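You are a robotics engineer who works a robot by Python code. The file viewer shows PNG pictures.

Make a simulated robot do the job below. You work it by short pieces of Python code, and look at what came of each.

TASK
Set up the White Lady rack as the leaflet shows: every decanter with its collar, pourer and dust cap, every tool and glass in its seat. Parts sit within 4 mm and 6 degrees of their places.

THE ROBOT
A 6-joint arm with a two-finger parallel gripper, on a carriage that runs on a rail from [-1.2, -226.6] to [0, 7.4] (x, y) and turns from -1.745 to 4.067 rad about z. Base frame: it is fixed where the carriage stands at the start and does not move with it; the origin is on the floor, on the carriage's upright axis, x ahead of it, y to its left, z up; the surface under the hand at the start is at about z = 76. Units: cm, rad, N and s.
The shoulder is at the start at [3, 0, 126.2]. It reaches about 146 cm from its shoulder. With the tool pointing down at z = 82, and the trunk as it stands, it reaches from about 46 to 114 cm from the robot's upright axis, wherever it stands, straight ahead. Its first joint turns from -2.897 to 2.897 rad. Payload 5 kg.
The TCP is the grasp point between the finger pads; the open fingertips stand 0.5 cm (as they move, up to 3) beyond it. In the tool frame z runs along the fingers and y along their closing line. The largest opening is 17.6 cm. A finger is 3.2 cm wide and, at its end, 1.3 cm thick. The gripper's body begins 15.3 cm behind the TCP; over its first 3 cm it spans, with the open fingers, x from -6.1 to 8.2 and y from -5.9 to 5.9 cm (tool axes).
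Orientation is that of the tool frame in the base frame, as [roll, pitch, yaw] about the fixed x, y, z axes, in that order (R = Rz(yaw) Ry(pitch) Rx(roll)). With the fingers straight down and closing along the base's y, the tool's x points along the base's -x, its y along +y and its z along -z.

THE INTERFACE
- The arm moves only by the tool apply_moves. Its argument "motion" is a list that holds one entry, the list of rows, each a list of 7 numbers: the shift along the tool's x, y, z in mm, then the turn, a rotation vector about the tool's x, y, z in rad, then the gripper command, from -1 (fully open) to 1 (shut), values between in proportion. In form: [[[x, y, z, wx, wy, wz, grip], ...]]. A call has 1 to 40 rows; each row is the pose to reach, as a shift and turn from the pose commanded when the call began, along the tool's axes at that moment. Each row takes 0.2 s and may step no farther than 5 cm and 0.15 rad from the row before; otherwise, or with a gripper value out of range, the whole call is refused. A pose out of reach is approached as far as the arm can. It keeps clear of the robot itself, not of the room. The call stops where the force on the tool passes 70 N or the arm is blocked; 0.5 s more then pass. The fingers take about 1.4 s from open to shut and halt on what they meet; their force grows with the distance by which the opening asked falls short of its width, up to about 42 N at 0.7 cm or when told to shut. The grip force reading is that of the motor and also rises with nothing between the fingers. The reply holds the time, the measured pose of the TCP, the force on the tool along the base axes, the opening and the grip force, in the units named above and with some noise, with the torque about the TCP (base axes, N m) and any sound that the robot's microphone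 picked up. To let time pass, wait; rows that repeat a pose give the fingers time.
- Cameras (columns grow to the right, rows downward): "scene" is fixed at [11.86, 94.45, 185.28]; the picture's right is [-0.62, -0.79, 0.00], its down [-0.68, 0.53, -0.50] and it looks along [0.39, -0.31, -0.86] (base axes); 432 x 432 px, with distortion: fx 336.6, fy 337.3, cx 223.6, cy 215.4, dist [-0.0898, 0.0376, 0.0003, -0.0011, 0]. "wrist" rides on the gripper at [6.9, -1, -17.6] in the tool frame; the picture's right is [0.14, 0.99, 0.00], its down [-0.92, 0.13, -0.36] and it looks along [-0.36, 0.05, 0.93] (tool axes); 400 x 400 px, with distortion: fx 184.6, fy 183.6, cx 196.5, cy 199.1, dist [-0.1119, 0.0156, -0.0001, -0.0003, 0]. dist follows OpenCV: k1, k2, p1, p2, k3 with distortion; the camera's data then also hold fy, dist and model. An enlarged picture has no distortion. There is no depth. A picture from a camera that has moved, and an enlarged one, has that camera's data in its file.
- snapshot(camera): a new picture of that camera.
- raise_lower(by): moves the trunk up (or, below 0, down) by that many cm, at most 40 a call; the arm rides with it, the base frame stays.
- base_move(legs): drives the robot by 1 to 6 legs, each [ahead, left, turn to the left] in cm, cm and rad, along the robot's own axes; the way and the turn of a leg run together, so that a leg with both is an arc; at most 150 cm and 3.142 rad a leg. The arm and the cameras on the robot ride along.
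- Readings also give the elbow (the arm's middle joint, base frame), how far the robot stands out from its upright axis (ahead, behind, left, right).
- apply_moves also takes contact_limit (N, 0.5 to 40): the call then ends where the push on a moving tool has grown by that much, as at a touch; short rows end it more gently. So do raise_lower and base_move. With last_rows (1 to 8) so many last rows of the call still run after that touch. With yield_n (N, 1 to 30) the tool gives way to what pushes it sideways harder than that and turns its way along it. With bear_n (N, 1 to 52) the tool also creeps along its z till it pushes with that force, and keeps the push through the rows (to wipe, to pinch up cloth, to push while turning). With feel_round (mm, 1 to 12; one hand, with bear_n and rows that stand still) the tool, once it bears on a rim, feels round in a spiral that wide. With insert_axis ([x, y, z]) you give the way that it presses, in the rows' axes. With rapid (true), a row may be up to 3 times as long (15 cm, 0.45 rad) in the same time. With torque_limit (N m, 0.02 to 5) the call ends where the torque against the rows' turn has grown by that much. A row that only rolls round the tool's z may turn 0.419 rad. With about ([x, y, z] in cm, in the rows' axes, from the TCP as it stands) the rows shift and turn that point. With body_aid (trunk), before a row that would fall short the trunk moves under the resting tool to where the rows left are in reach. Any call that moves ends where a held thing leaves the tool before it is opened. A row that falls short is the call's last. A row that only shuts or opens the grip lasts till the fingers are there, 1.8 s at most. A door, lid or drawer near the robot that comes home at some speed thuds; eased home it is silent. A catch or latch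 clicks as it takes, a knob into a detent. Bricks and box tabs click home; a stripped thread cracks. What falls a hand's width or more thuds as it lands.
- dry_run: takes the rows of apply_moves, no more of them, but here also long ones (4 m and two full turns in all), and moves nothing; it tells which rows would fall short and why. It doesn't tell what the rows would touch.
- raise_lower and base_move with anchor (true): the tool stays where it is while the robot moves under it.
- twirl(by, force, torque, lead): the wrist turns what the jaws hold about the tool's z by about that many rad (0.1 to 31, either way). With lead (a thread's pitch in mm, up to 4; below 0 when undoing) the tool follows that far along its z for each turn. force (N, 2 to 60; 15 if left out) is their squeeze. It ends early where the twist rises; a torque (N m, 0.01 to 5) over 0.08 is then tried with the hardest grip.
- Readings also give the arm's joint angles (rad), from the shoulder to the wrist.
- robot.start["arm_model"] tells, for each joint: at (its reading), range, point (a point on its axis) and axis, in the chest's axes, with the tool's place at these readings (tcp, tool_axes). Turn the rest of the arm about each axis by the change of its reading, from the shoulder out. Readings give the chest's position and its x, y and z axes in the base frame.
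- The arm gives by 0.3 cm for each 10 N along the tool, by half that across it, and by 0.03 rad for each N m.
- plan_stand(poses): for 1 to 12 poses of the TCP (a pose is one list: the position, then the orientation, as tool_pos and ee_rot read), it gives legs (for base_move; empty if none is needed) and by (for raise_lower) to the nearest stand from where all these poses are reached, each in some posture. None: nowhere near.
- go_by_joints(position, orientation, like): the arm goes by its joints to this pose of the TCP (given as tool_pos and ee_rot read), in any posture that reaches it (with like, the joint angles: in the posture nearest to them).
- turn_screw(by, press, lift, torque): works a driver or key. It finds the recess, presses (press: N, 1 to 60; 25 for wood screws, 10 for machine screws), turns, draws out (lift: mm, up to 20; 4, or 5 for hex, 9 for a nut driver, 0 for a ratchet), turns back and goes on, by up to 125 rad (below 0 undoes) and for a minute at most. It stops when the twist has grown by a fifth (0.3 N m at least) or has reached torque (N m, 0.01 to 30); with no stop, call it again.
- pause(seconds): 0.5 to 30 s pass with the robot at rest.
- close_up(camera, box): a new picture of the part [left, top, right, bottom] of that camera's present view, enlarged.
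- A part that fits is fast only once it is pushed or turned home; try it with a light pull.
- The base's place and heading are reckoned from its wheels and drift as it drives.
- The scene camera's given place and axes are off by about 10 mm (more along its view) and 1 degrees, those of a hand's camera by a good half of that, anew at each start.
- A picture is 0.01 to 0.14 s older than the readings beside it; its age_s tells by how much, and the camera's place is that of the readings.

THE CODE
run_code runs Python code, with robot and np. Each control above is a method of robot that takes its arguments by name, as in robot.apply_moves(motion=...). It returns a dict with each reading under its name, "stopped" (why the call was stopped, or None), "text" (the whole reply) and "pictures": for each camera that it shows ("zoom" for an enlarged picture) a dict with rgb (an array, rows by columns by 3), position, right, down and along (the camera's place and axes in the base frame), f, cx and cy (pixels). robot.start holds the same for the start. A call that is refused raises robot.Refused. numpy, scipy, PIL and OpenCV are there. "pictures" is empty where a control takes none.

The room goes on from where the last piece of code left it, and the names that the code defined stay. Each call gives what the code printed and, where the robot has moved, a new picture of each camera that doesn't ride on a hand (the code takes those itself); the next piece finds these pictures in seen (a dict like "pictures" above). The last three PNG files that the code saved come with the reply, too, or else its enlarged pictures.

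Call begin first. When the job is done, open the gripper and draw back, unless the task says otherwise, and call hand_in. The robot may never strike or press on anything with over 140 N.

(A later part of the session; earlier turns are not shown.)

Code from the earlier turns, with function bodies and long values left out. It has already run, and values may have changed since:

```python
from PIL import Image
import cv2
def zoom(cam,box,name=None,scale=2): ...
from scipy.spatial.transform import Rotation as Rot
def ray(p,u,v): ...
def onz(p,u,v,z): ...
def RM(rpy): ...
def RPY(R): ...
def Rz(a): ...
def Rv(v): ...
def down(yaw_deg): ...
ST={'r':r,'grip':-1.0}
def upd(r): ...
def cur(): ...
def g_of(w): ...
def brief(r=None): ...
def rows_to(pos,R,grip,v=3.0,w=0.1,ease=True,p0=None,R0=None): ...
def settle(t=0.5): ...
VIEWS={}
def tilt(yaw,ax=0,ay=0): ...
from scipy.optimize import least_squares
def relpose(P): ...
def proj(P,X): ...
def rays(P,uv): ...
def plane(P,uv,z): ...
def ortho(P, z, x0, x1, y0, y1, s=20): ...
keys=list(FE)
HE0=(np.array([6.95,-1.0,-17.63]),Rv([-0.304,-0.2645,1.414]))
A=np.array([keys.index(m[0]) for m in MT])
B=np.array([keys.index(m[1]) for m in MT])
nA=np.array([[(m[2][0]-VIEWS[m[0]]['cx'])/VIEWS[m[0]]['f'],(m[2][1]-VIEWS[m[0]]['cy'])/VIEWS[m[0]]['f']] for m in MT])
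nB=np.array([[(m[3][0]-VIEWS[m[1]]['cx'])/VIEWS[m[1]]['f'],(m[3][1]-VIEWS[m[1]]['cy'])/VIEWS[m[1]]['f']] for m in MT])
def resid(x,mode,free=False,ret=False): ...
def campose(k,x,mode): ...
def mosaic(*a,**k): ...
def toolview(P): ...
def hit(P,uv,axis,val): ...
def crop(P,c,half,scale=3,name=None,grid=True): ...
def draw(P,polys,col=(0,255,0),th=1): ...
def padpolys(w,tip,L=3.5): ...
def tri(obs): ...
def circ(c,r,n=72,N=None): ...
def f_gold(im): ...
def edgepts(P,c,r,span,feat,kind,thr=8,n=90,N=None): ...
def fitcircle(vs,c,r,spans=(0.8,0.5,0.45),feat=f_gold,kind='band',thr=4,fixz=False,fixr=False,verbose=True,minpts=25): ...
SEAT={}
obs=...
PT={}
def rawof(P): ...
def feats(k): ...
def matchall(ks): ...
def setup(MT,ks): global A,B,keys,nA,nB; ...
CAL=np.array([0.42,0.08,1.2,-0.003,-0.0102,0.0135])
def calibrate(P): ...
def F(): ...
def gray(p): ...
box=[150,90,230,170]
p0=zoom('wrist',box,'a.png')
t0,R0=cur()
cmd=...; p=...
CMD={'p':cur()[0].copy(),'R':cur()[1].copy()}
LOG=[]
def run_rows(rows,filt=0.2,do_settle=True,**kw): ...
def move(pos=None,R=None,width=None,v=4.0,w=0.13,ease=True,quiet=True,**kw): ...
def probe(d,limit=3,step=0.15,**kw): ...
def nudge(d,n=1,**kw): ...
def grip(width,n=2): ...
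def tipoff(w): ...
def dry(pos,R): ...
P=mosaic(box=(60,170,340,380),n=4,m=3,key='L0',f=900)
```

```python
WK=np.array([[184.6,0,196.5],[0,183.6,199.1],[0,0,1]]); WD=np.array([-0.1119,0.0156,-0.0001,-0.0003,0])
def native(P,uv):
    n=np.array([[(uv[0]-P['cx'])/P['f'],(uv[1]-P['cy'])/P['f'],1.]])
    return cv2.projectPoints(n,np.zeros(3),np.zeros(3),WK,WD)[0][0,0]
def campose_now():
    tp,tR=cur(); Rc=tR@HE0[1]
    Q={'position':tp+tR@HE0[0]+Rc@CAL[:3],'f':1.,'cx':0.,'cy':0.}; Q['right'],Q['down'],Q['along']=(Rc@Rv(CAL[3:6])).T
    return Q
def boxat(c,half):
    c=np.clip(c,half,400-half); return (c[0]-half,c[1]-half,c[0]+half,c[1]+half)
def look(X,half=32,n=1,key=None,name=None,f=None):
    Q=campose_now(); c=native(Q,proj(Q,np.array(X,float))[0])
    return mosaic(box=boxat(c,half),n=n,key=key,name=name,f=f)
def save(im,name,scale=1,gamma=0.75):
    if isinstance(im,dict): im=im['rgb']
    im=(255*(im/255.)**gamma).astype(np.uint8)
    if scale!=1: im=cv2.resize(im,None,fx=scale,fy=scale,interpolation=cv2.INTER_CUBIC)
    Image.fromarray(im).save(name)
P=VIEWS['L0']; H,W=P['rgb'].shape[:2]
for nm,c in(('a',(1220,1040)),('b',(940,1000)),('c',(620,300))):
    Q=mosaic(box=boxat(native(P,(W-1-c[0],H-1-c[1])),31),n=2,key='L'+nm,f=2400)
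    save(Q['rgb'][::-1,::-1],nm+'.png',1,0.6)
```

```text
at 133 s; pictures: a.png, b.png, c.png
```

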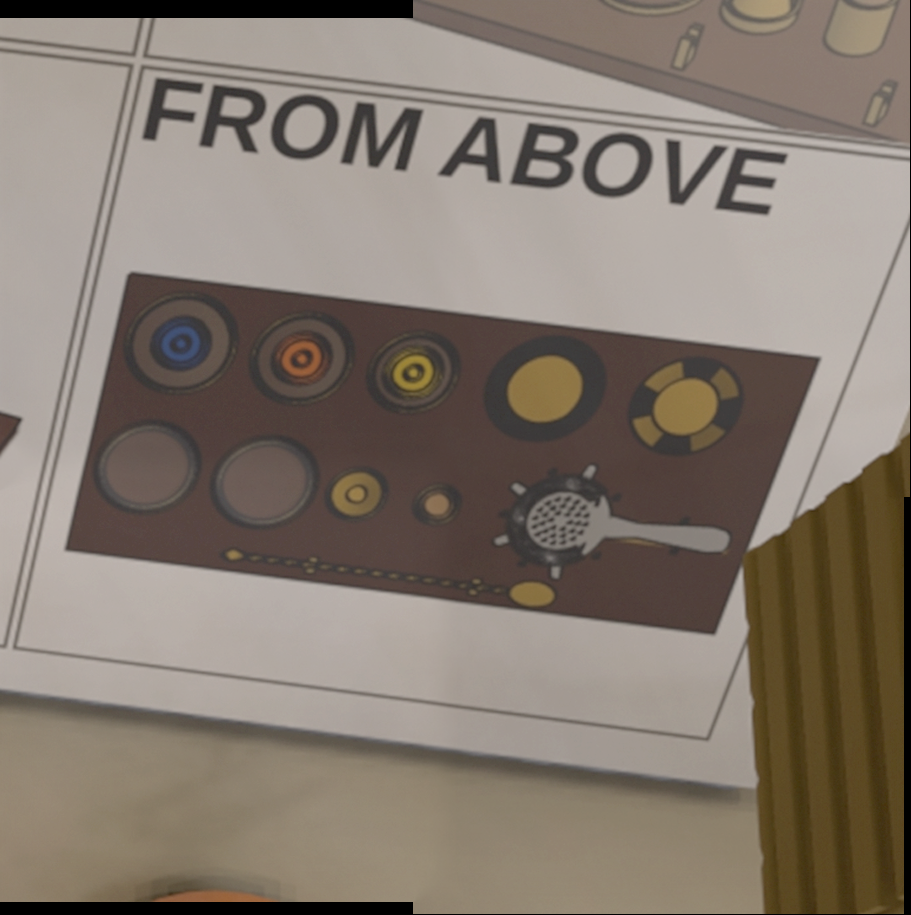

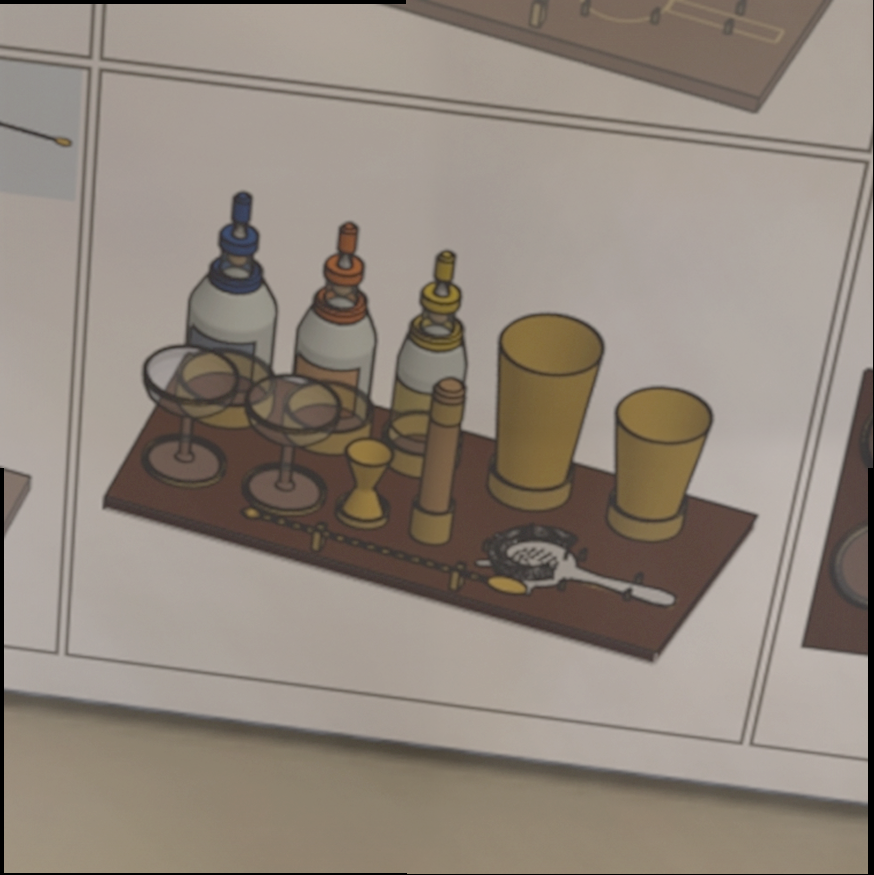

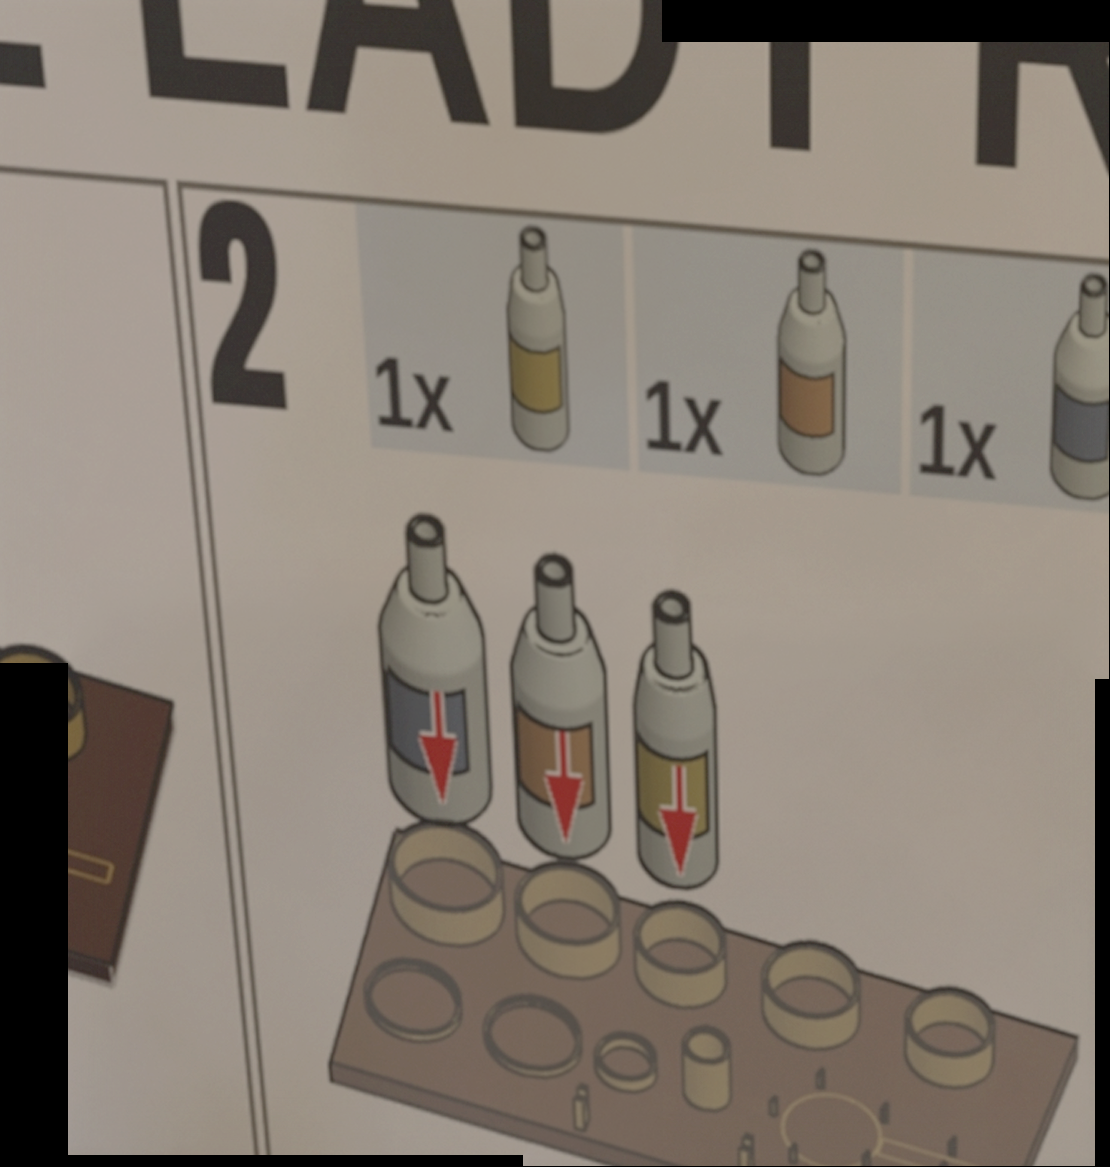

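```python
for nm,c in(('a',(1040,700)),('b',(1080,260)),('c',(1450,290))):
    Q=mosaic(box=boxat(native(P,(W-1-c[0],H-1-c[1])),28),n=2,key='L2'+nm,f=2400)
    save(Q['rgb'][::-1,::-1],nm+'.png',1,0.6)
```

```text
at 133 s; pictures: a.png, b.png, c.png
```

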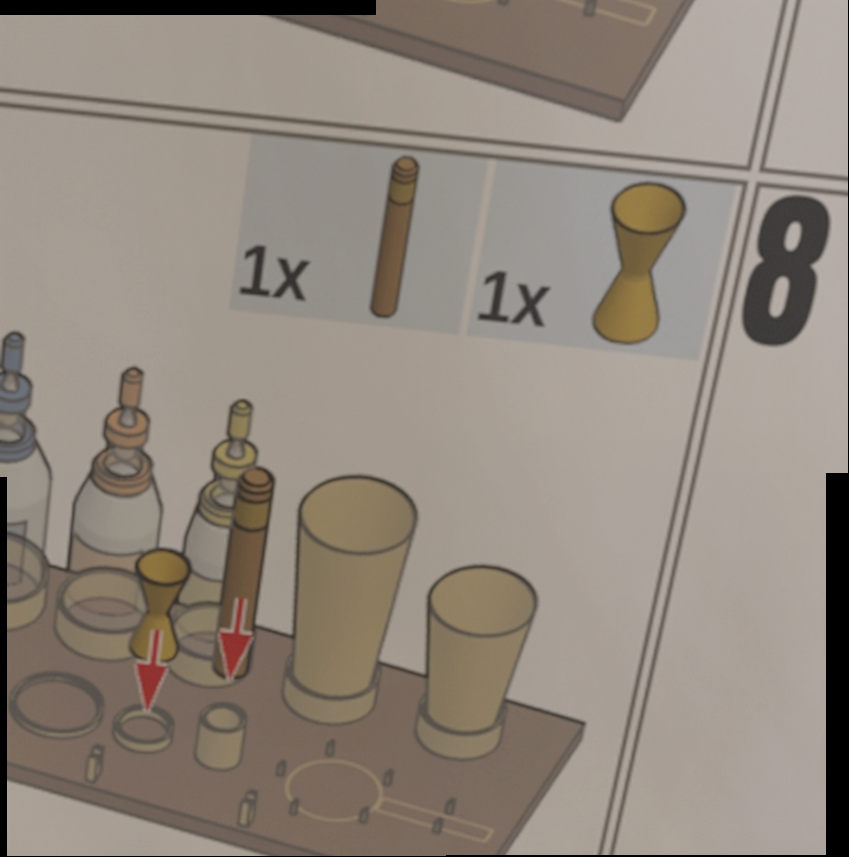

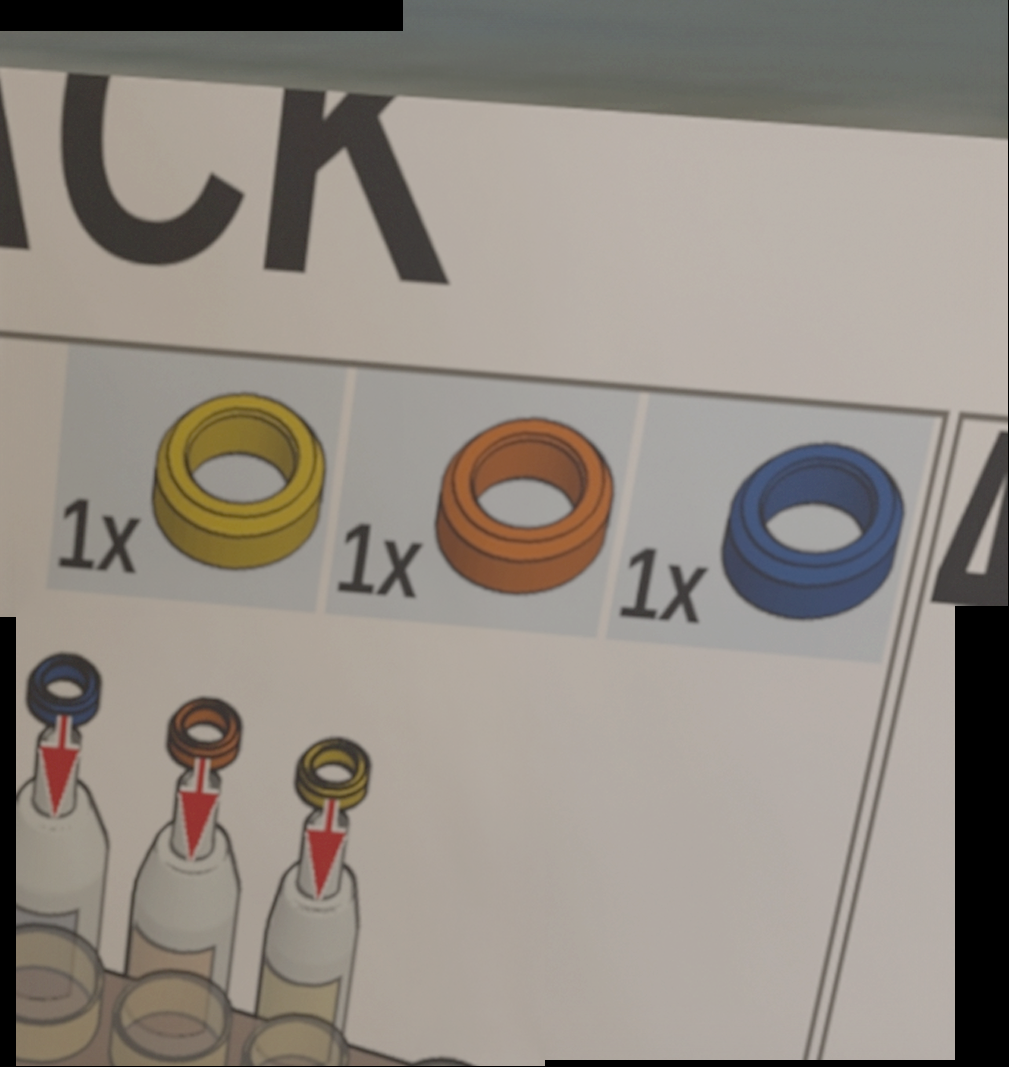

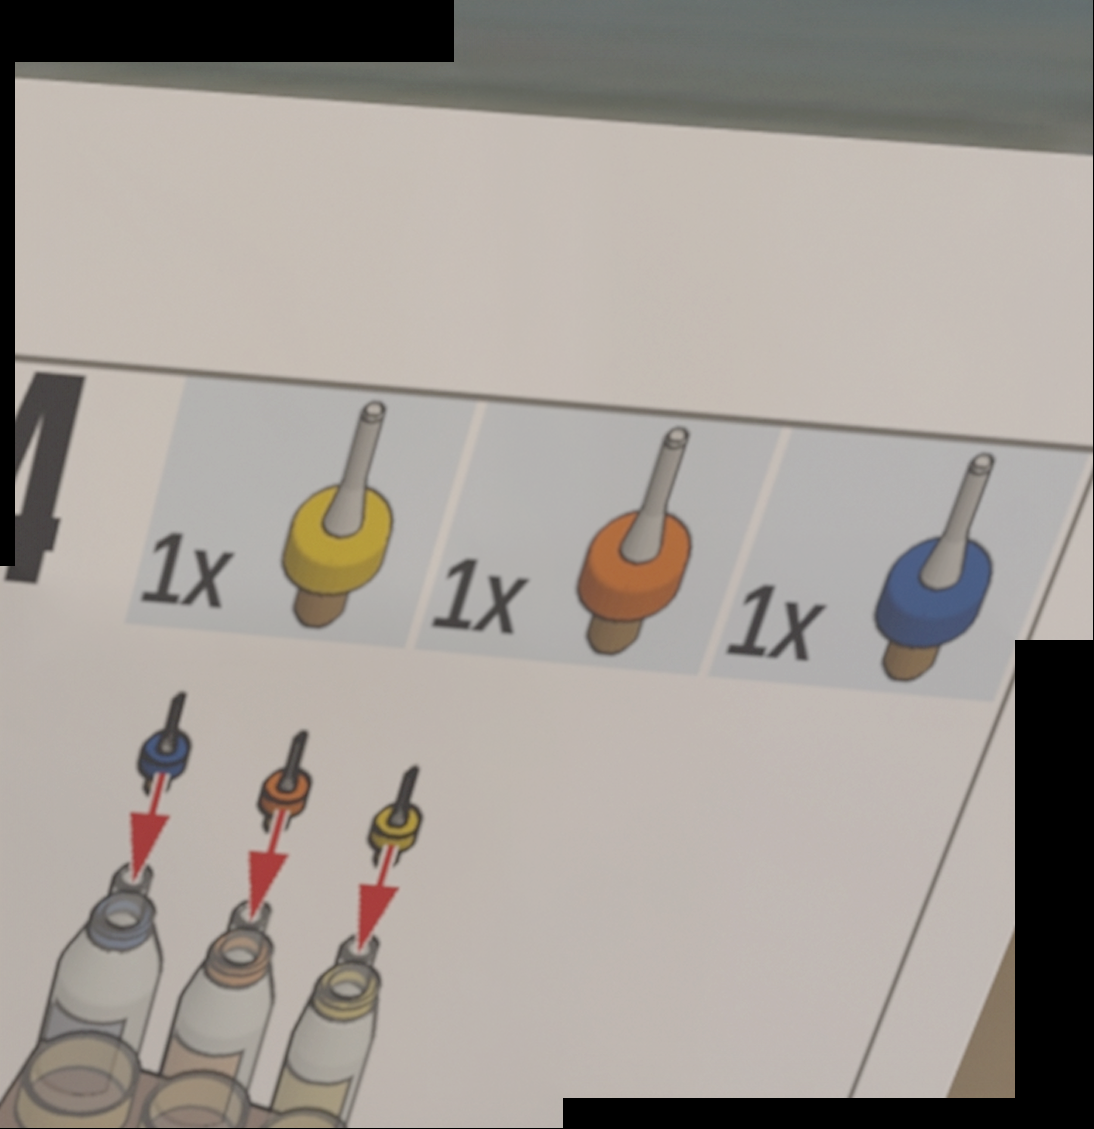

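```python
move((60,80,106),down(0))
move((70,52,106),down(0)); brief()
mosaic(box=(80,100,320,340),n=3,key='b0',f=900,name='a.png')
move((72,38,106),down(60)); brief()
mosaic(box=(80,100,320,340),n=3,key='b1',f=900,name='b.png')
move((72,58,106),down(-60)); brief()
mosaic(box=(80,100,320,340),n=3,key='b2',f=900,name='c.png')
print(np.array(LOG))
```

```text
t 138.0 pos [ 70.33  52.15 105.79] rpy [-179.9    0.1 -179.9] F [-0.3, 0.3, -0.8] meanF [0.29, 0.14, -0.18] Tq [0.01, 0.01, -0.02] w 17.56 gf 0.1 stop None snd {}
t 141.5 pos [ 72.06  37.87 105.96] rpy [-179.9   -0.1 -119.8] F [0.1, 1.3, -0.8] meanF [0.17, 0.23, -0.2] Tq [0.01, 0.03, 0.01] w 17.56 gf 0.1 stop None snd {}
t 147.2 pos [ 71.93  58.   105.88] rpy [-180.     0.   120.3] F [-0.4, 0.7, 0.5] meanF [0.06, 0.2, -0.32] Tq [0.0, 0.0, 0.01] w 17.56 gf 0.0 stop None snd {}
[[ 0.01  0.11  0.01 -0.    0.    0.01]
 [-0.02  0.08  0.06 -0.    0.    0.01]
 [ 0.03 -0.1   0.02  0.   -0.01  0.  ]
 [ 0.33  0.15 -0.21 -0.   -0.    0.  ]
 [ 0.06 -0.13 -0.04 -0.   -0.    0.  ]
 [-0.07 -0.   -0.12 -0.    0.    0.  ]]
at 147 s; pictures: scene, a.png, b.png, c.png
```

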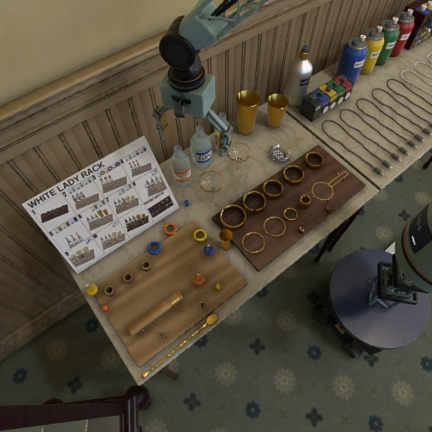

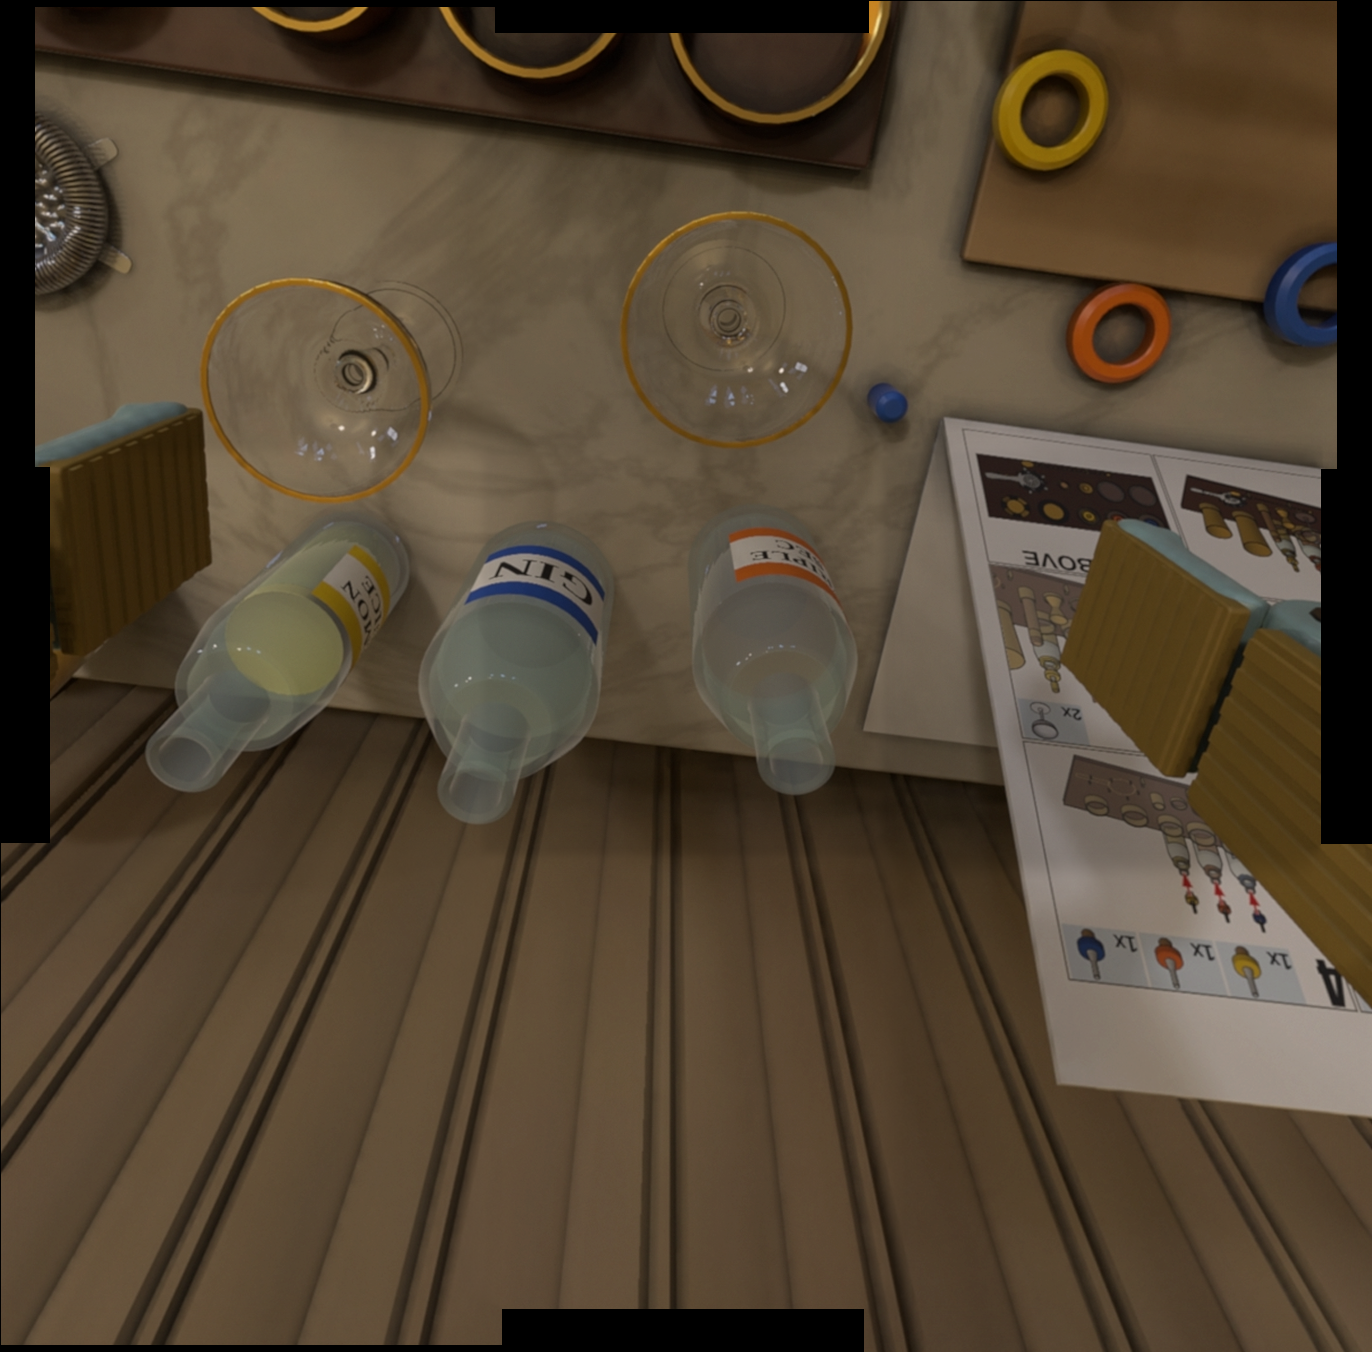

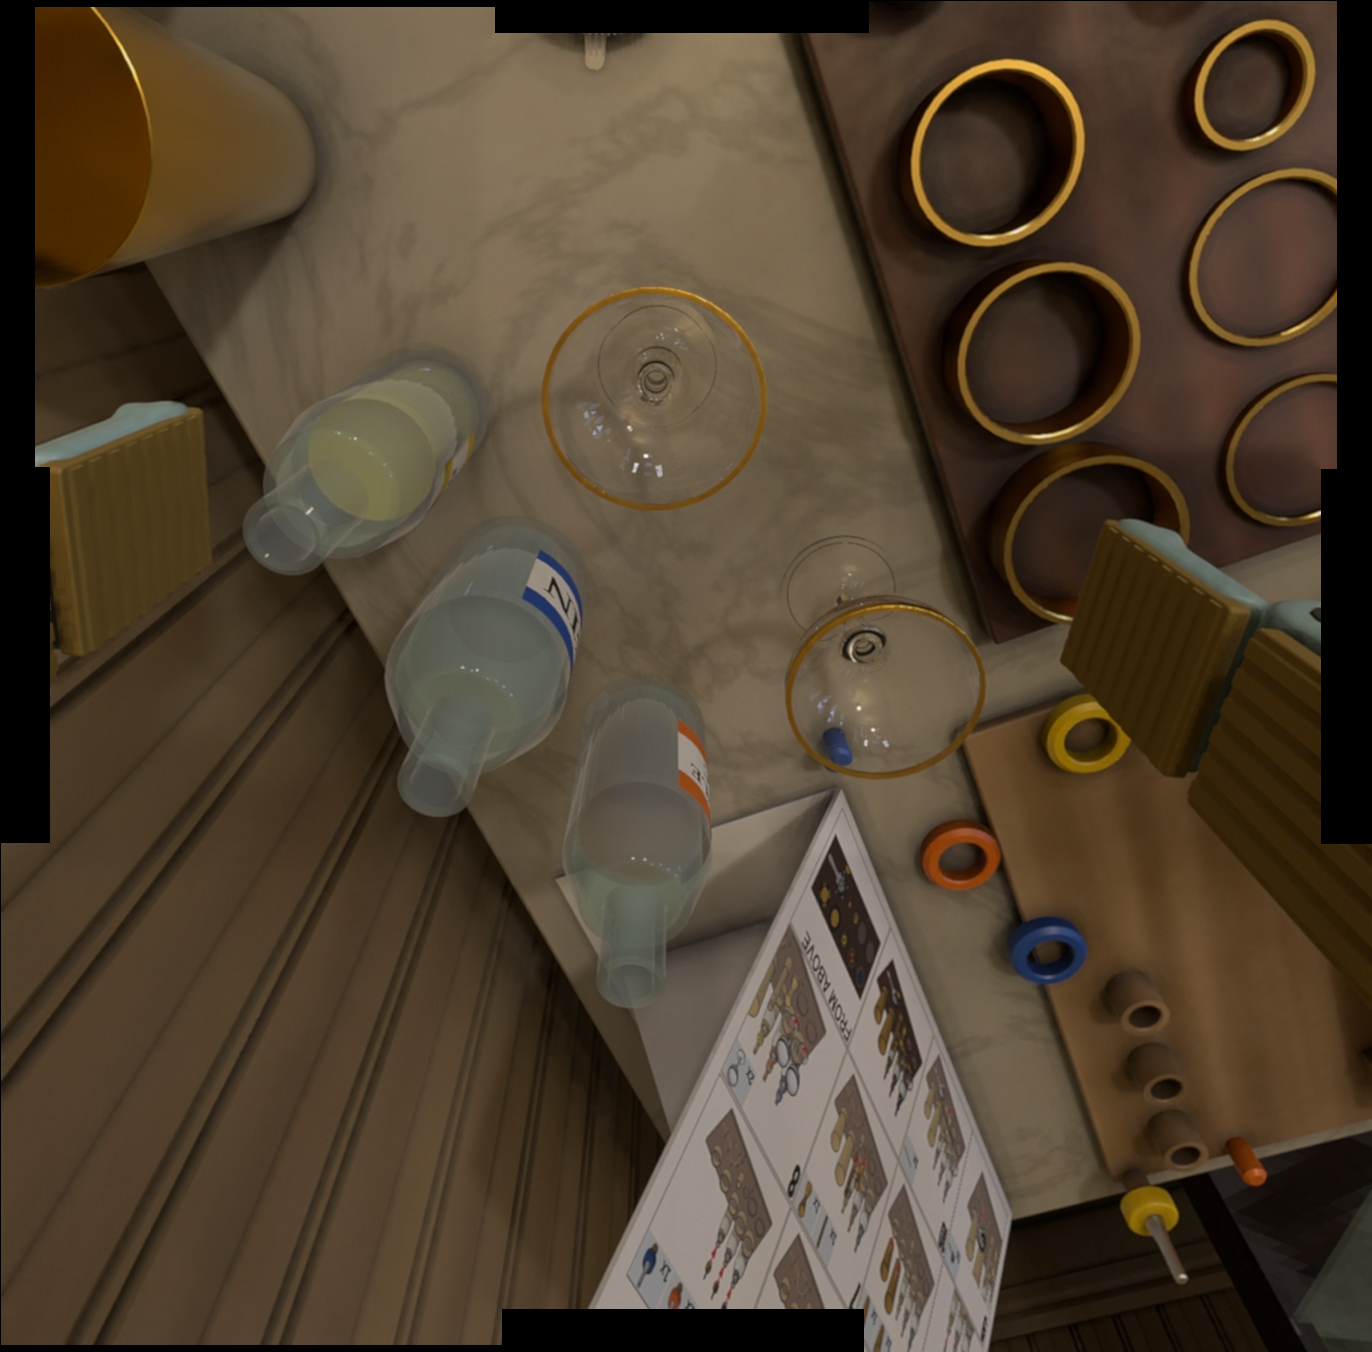

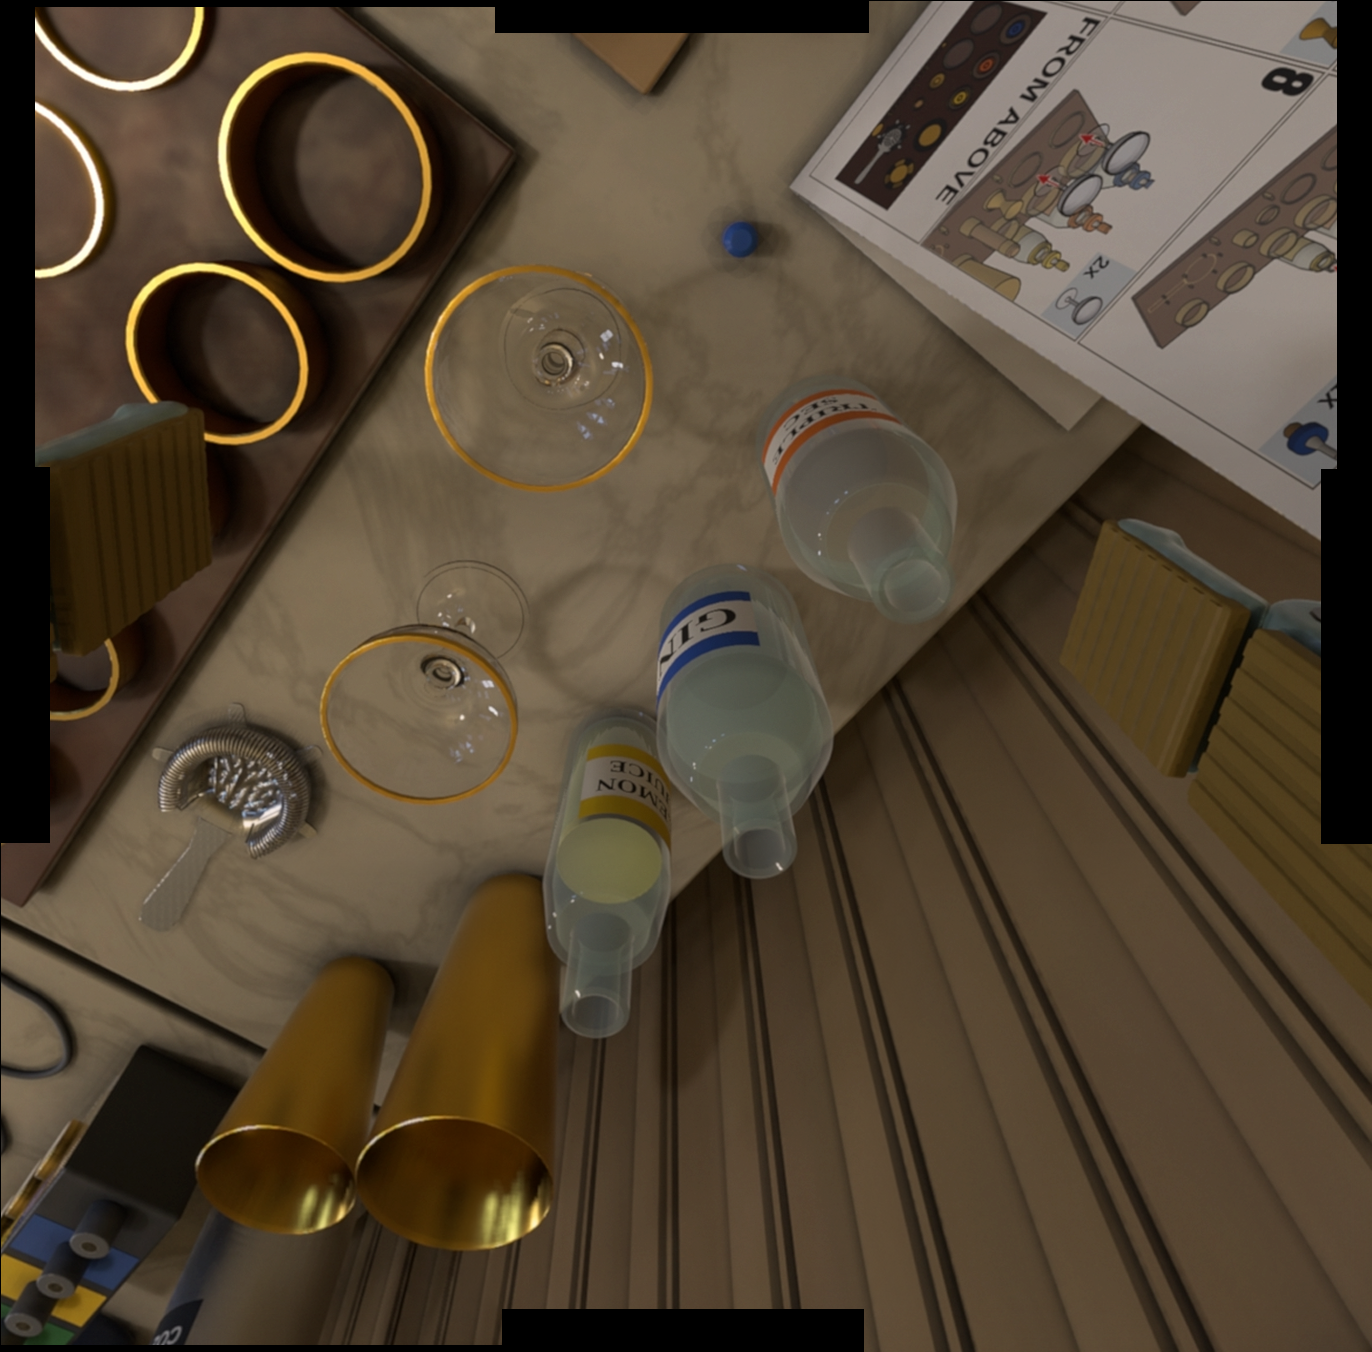

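```python
ks=[k for k in VIEWS if k[0] in 'bcd']+['g9']
MT=matchall(ks); setup(MT,ks); print(len(MT))
def resid2(x,ret=False):
    ps=[campose(k,x[:6],(0.3,1)) for k in keys]
    ps=[(p+x[6+6*i:9+6*i],Rv(x[9+6*i:12+6*i])@R) for i,(p,R) in enumerate(ps)]
    pp=np.array([p for p,_ in ps]); RR=np.array([R for _,R in ps])
    da=np.einsum('nij,nj->ni',RR[A],np.c_[nA,np.ones(len(A))]); db=np.einsum('nij,nj->ni',RR[B],np.c_[nB,np.ones(len(A))])
    da/=np.linalg.norm(da,axis=1,keepdims=True); db/=np.linalg.norm(db,axis=1,keepdims=True)
    n=np.cross(da,db); nn=np.linalg.norm(n,axis=1); w=pp[B]-pp[A]
    dist=(w*n).sum(1)/nn; ta=(np.cross(w,db)*n).sum(1)/nn**2; tb=(np.cross(w,da)*n).sum(1)/nn**2
    e=dist/np.sqrt(ta**2+tb**2)*700
    if ret: return e,pp[A]+da*ta[:,None],ps,nn
    e=np.sign(e)*np.sqrt(np.log1p((e/0.5)**2))
    return np.r_[e,(x[6:].reshape(-1,6)/np.array([.045,.045,.045,.0012,.0012,.0012])).ravel()]
s=least_squares(resid2,np.r_[CAL,np.zeros(6*len(keys))],x_scale=np.tile([1,1,1,.02,.02,.02],len(keys)+1),max_nfev=60)
e,X,ps,nn=resid2(s.x,True)
with np.printoptions(precision=4): print(s.x[:6],np.median(abs(e)))
print(s.x[6:].reshape(-1,6)*[1,1,1,1000,1000,1000])
for k,(p,R) in zip(keys,ps):
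    VIEWS[k]['position']=p; VIEWS[k]['right'],VIEWS[k]['down'],VIEWS[k]['along']=R.T
sel=(abs(e)<.7)&(nn>.2)&(X[:,0]>66)&(X[:,0]<74)&(X[:,1]>0)&(X[:,1]<60)&(abs(X[:,2]-76)<2); print('table z',np.median(X[sel,2]))
for k in SEAT: print(k,end=' '); SEAT[k]=fitcircle(['c0','c1','c2','c3','c5','c6','b1','b2','g9'],SEAT[k][:3],SEAT[k][3],spans=(.5,.45))
obs.update({'gin top':[('b0',(476,793)),('b1',(436,783)),('b2',(760,848))],'tsec top':[('b0',(796,762)),('b1',(631,980)),('b2',(914,587))],'lemon top':[('b0',(184,758)),('b1',(284,536)),('b2',(595,1012))],
'cp1':[('b0',(737,329)),('b1',(885,691)),('b2',(539,378))],'cp2':[('b0',(316,389)),('b1',(654,398)),('b2',(419,718))],
'tinL':[('b2',(455,1182)),('c0',(413,1210))],'tinS':[('b2',(276,1179)),('c0',(249,1076)),('c6',(429,1137))],'leaf top':[('b0',(1058,1083)),('c0',(1170,1367))]})
for k,o in obs.items():
    PT[k],e=tri(o); print(k,PT[k],e)
print('table back',plane(VIEWS['b0'],[(400,716),(900,773)],76))
```

```text
6459
[ 0.4298  0.177   1.1441 -0.0016 -0.0101  0.0126] 0.26125304297288054
[[ 0.02  0.02  0.   -0.97 -0.54 -1.74]
 [ 0.04  0.02 -0.03  0.79  1.13  0.02]
 [-0.01 -0.02 -0.02  0.97  1.41  0.63]
 [-0.01 -0.02  0.02  0.   -0.23 -0.76]
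 [-0.04 -0.01  0.04  0.25 -0.54  0.88]
 [-0.07 -0.01  0.05 -0.46 -0.93 -0.53]
 [-0.01 -0.02 -0.01 -1.47 -1.28  2.37]
 [-0.01 -0.03 -0.01 -1.1   0.75 -0.66]
 [-0.03 -0.    0.01 -1.3   0.59  0.49]
 [ 0.03  0.02 -0.05  0.21 -1.9  -0.19]
 [-0.    0.02  0.08  1.39  0.46  1.16]
 [ 0.01  0.02 -0.04  0.67 -0.37 -0.6 ]
 [ 0.05 -0.02 -0.03  0.94  1.58  0.42]
 [ 0.02  0.05 -0.01  0.9  -0.71 -0.9 ]]
table z 76.12683307476102
gin [55.85 55.07 80.46  4.34] med res 0.015 band 0.42 [[-0.01, 0.0, -0.01], [-0.01, 0.01, -0.02], [0.02, 0.01, -0.0], [-0.01, -0.0, -0.0], [-0.04, 0.05, 0.04], [0.01, 0.0, -0.0], [0.01, -0.0, -0.01], [0.01, 0.01, 0.04], [0.0, -0.02, 0.01]]
tsec [55.78 45.07 80.45  3.96] med res 0.015 band 0.39 [[-0.0, 0.01, -0.01], [-0.0, 0.0, -0.01], [0.01, -0.0, 0.0], [-0.02, -0.01, 0.01], [0.01, 0.0, -0.01], [0.0, 0.01, 0.01], [0.01, -0.01, -0.01], [-0.0, -0.0, 0.03], [0.01, -0.01, 0.01]]
lemon [55.72 35.88 80.47  3.47] med res 0.015 band 0.39 [[0.0, 0.01, -0.01], [-0.0, -0.01, -0.01], [0.01, -0.0, 0.01], [-0.01, 0.0, 0.01], [0.01, -0.01, -0.01], [-0.0, 0.01, 0.01], [-0.01, -0.0, 0.01], [0.0, 0.0, -0.0]]
tinL [55.65 25.09 80.26  3.72] med res 0.015 band 0.38 [[0.0, 0.01, -0.0], [-0.0, -0.01, 0.01], [0.01, -0.01, 0.01], [-0.01, 0.01, -0.01], [-0.0, -0.0, -0.0], [0.0, 0.0, 0.01], [0.1, 0.01, -0.1], [0.02, 0.0, -0.02]]
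tinS [55.58 13.61 80.28  3.36] med res 0.015 band 0.39 [[0.01, -0.01, 0.0], [0.01, 0.02, -0.01], [0.0, -0.01, 0.0], [-0.01, -0.0, -0.0], [-0.0, -0.0, 0.01], [0.0, -0.0, 0.01], [0.01, 0.01, -0.02]]
cp1 [44.27 55.44 78.26  3.76] med res 0.013 band 0.36 [[-0.02, -0.01, -0.01], [-0.01, -0.01, -0.01], [0.01, 0.02, 0.01], [0.0, 0.01, 0.01], [-0.0, 0.01, 0.0], [-0.01, 0.0, -0.01], [-0.01, 0.03, 0.04], [0.01, 0.0, 0.02]]
cp2 [44.19 45.45 78.25  3.78] med res 0.014 band 0.36 [[-0.01, -0.0, -0.0], [-0.0, 0.0, -0.0], [0.0, 0.01, 0.01], [-0.01, -0.01, 0.01], [0.02, -0.01, -0.02], [-0.01, 0.01, 0.0], [-0.01, 0.01, -0.0], [0.0, 0.0, 0.01], [0.01, -0.01, 0.01]]
jig [44.13 37.66 78.67  2.35] med res 0.008 band 0.38 [[0.0, -0.0, -0.01], [-0.01, 0.0, 0.0], [0.01, 0.01, 0.01], [0.0, -0.0, 0.01], [-0.0, 0.01, 0.0], [0.0, 0.01, 0.0], [0.0, -0.02, -0.01]]
mud [44.09 30.86 81.7   1.75] med res 0.007 band 0.38 [[0.0, -0.01, -0.01], [-0.0, 0.0, 0.01], [0.0, -0.0, 0.0], [-0.0, -0.0, 0.0], [-0.0, 0.0, -0.0], [0.0, 0.01, 0.0]]
strn [44.03 20.47 77.75  3.98] med res 0.007 band 0.29 [[0.0, -0.0, -0.0], [-0.0, 0.0, -0.0], [-0.01, -0.01, 0.0], [0.0, 0.01, -0.0], [-0.0, 0.01, -0.0], [-0.0, 0.01, -0.0]]
board BR [64.7  66.13 77.  ] [0.06, 0.027, 0.038, 0.04]
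board FR [34.97 66.32 76.99] [0.042, 0.093, 0.051]
board FL [ 35.27 108.03  77.15] [0.044, 0.06, 0.04]
ospout [44.97 78.31 83.97] [0.019, 0.008, 0.014]
bspout [51.04 69.58 83.95] [0.04, 0.031, 0.018]
yspout [ 63.47 107.24  84.23] [0.004, 0.004]
ycap [39.45 74.93 79.43] [0.027, 0.01, 0.018]
ocap [ 55.88 107.13  79.11] [0.056, 0.135, 0.119, 0.229]
bcap [72.08 63.83 78.39] [0.081, 0.118, 0.048]
ycol [58.11 68.09 78.05] [0.016, 0.053, 0.041]
ocol [67.27 74.69 77.29] [0.054, 0.074, 0.102]
bcol [64.2  83.28 78.02] [0.083, 0.053, 0.085]
jig [50.07 63.09 84.01] [0.045, 0.088, 0.05]
sock1 [59.93 89.04 79.44] [0.037, 0.01, 0.034]
spoon end [ 31.86 109.44  76.11] [0.008, 0.008]
spoon tip [33.   80.46 76.86] [0.102, 0.146, 0.045]
spoon neck [32.91 84.39 76.78] [0.014, 0.027, 0.035]
leaflet BR [72.58 67.06 76.66] [0.039, 0.056, 0.019]
leaflet BL [ 72.86 108.89  76.81] [0.004, 0.004]
table FL [ 31.15 110.98  75.9 ] [0.009, 0.009]
gin top [84.89 47.23 95.04] [0.037, 0.049, 0.014]
tsec top [82.06 58.64 95.07] [0.001, 0.053, 0.053]
lemon top [84.81 36.69 95.09] [0.055, 0.055, 0.008]
cp1 [68.24 54.9  87.05] [0.05, 0.036, 0.015]
cp2 [72.67 38.66 86.98] [0.052, 0.038, 0.016]
tinL [86.7  22.43 93.69] [0.013, 0.013]
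tinS [81.61 10.5  89.36] [0.041, 0.036, 0.071]
leaf top [93.92 72.1  95.8 ] [1.317, 1.317]
table back [[94.61 39.32 76.  ]
 [94.72 69.91 76.  ]]
at 147 s; pictures: none, as the robot has not moved
```

```python
CAL=s.x[:6].copy()
move((45,30,125),down(0))
SV=mosaic('scene',box=(20,60,400,400),n=4,key='s0',f=1400); print(SV['rgb'].shape)
pc,Rc=rawof(SV)
def setpose(P,p,R): P['position']=p; P['right'],P['down'],P['along']=R.T
# rough alignment with hand-picked points from first enlarged pictures
Z=mosaic('scene',box=(205,130,375,300),n=1); Z2=mosaic('scene',box=(70,200,260,390),n=1); Z3=mosaic('scene',box=(160,80,300,220),n=1)
cor=[(Z,(140,442),SEAT['gin'][:3]),(Z,(548,152),SEAT['tinS'][:3]),(Z,(241,567),SEAT['cp1'][:3]),(Z,(502,354),SEAT['mud'][:3]),(Z,(589,311),SEAT['strn'][:3]),
(Z2,(586,333),PT['ospout']),(Z2,(632,201),PT['bspout']),(Z2,(89,384),PT['yspout']),(Z2,(319,746),PT['board FL']),(Z3,(243,303),PT['gin top']),(Z3,(541,119),PT['tinL']),(Z3,(725,134),PT['tinS']),(Z3,(318,628),PT['cp1'])]
def f(x):
    o=[]
    for Q,uv,X in cor:
        Q=dict(Q); setpose(Q,pc+x[:3],Rc@Rv(x[3:])); o+=list(proj(Q,X)[0]-(np.array(uv)-.5)/2)
    return np.array(o)
q=least_squares(f,np.zeros(6),loss='soft_l1'); print(q.x,q.fun)
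SCN=(pc+q.x[:3],Rc@Rv(q.x[3:])); setpose(SV,*SCN)
Image.fromarray(draw(SV,[circ(v[:3],v[3]) for v in SEAT.values()])['rgb']).save('a.png')
W0=mosaic('scene',box=(0,0,432,432),n=3,key='sall',f=900); save(W0,'b.png')
```

```text
(1538, 1669, 3)
[ 2.14 -1.47 -1.36 -0.03  0.01  0.01] [ 2.75 -3.43  0.47  0.66  2.   -0.83  0.66  0.84 -0.59  0.03 -2.42  1.61 -2.75  2.06  1.35  0.51 -0.71 -0.41  1.11 -0.5  -0.9   0.17 -2.82 -0.06  0.16 -1.11]
at 152 s; pictures: scene, a.png, b.png
```

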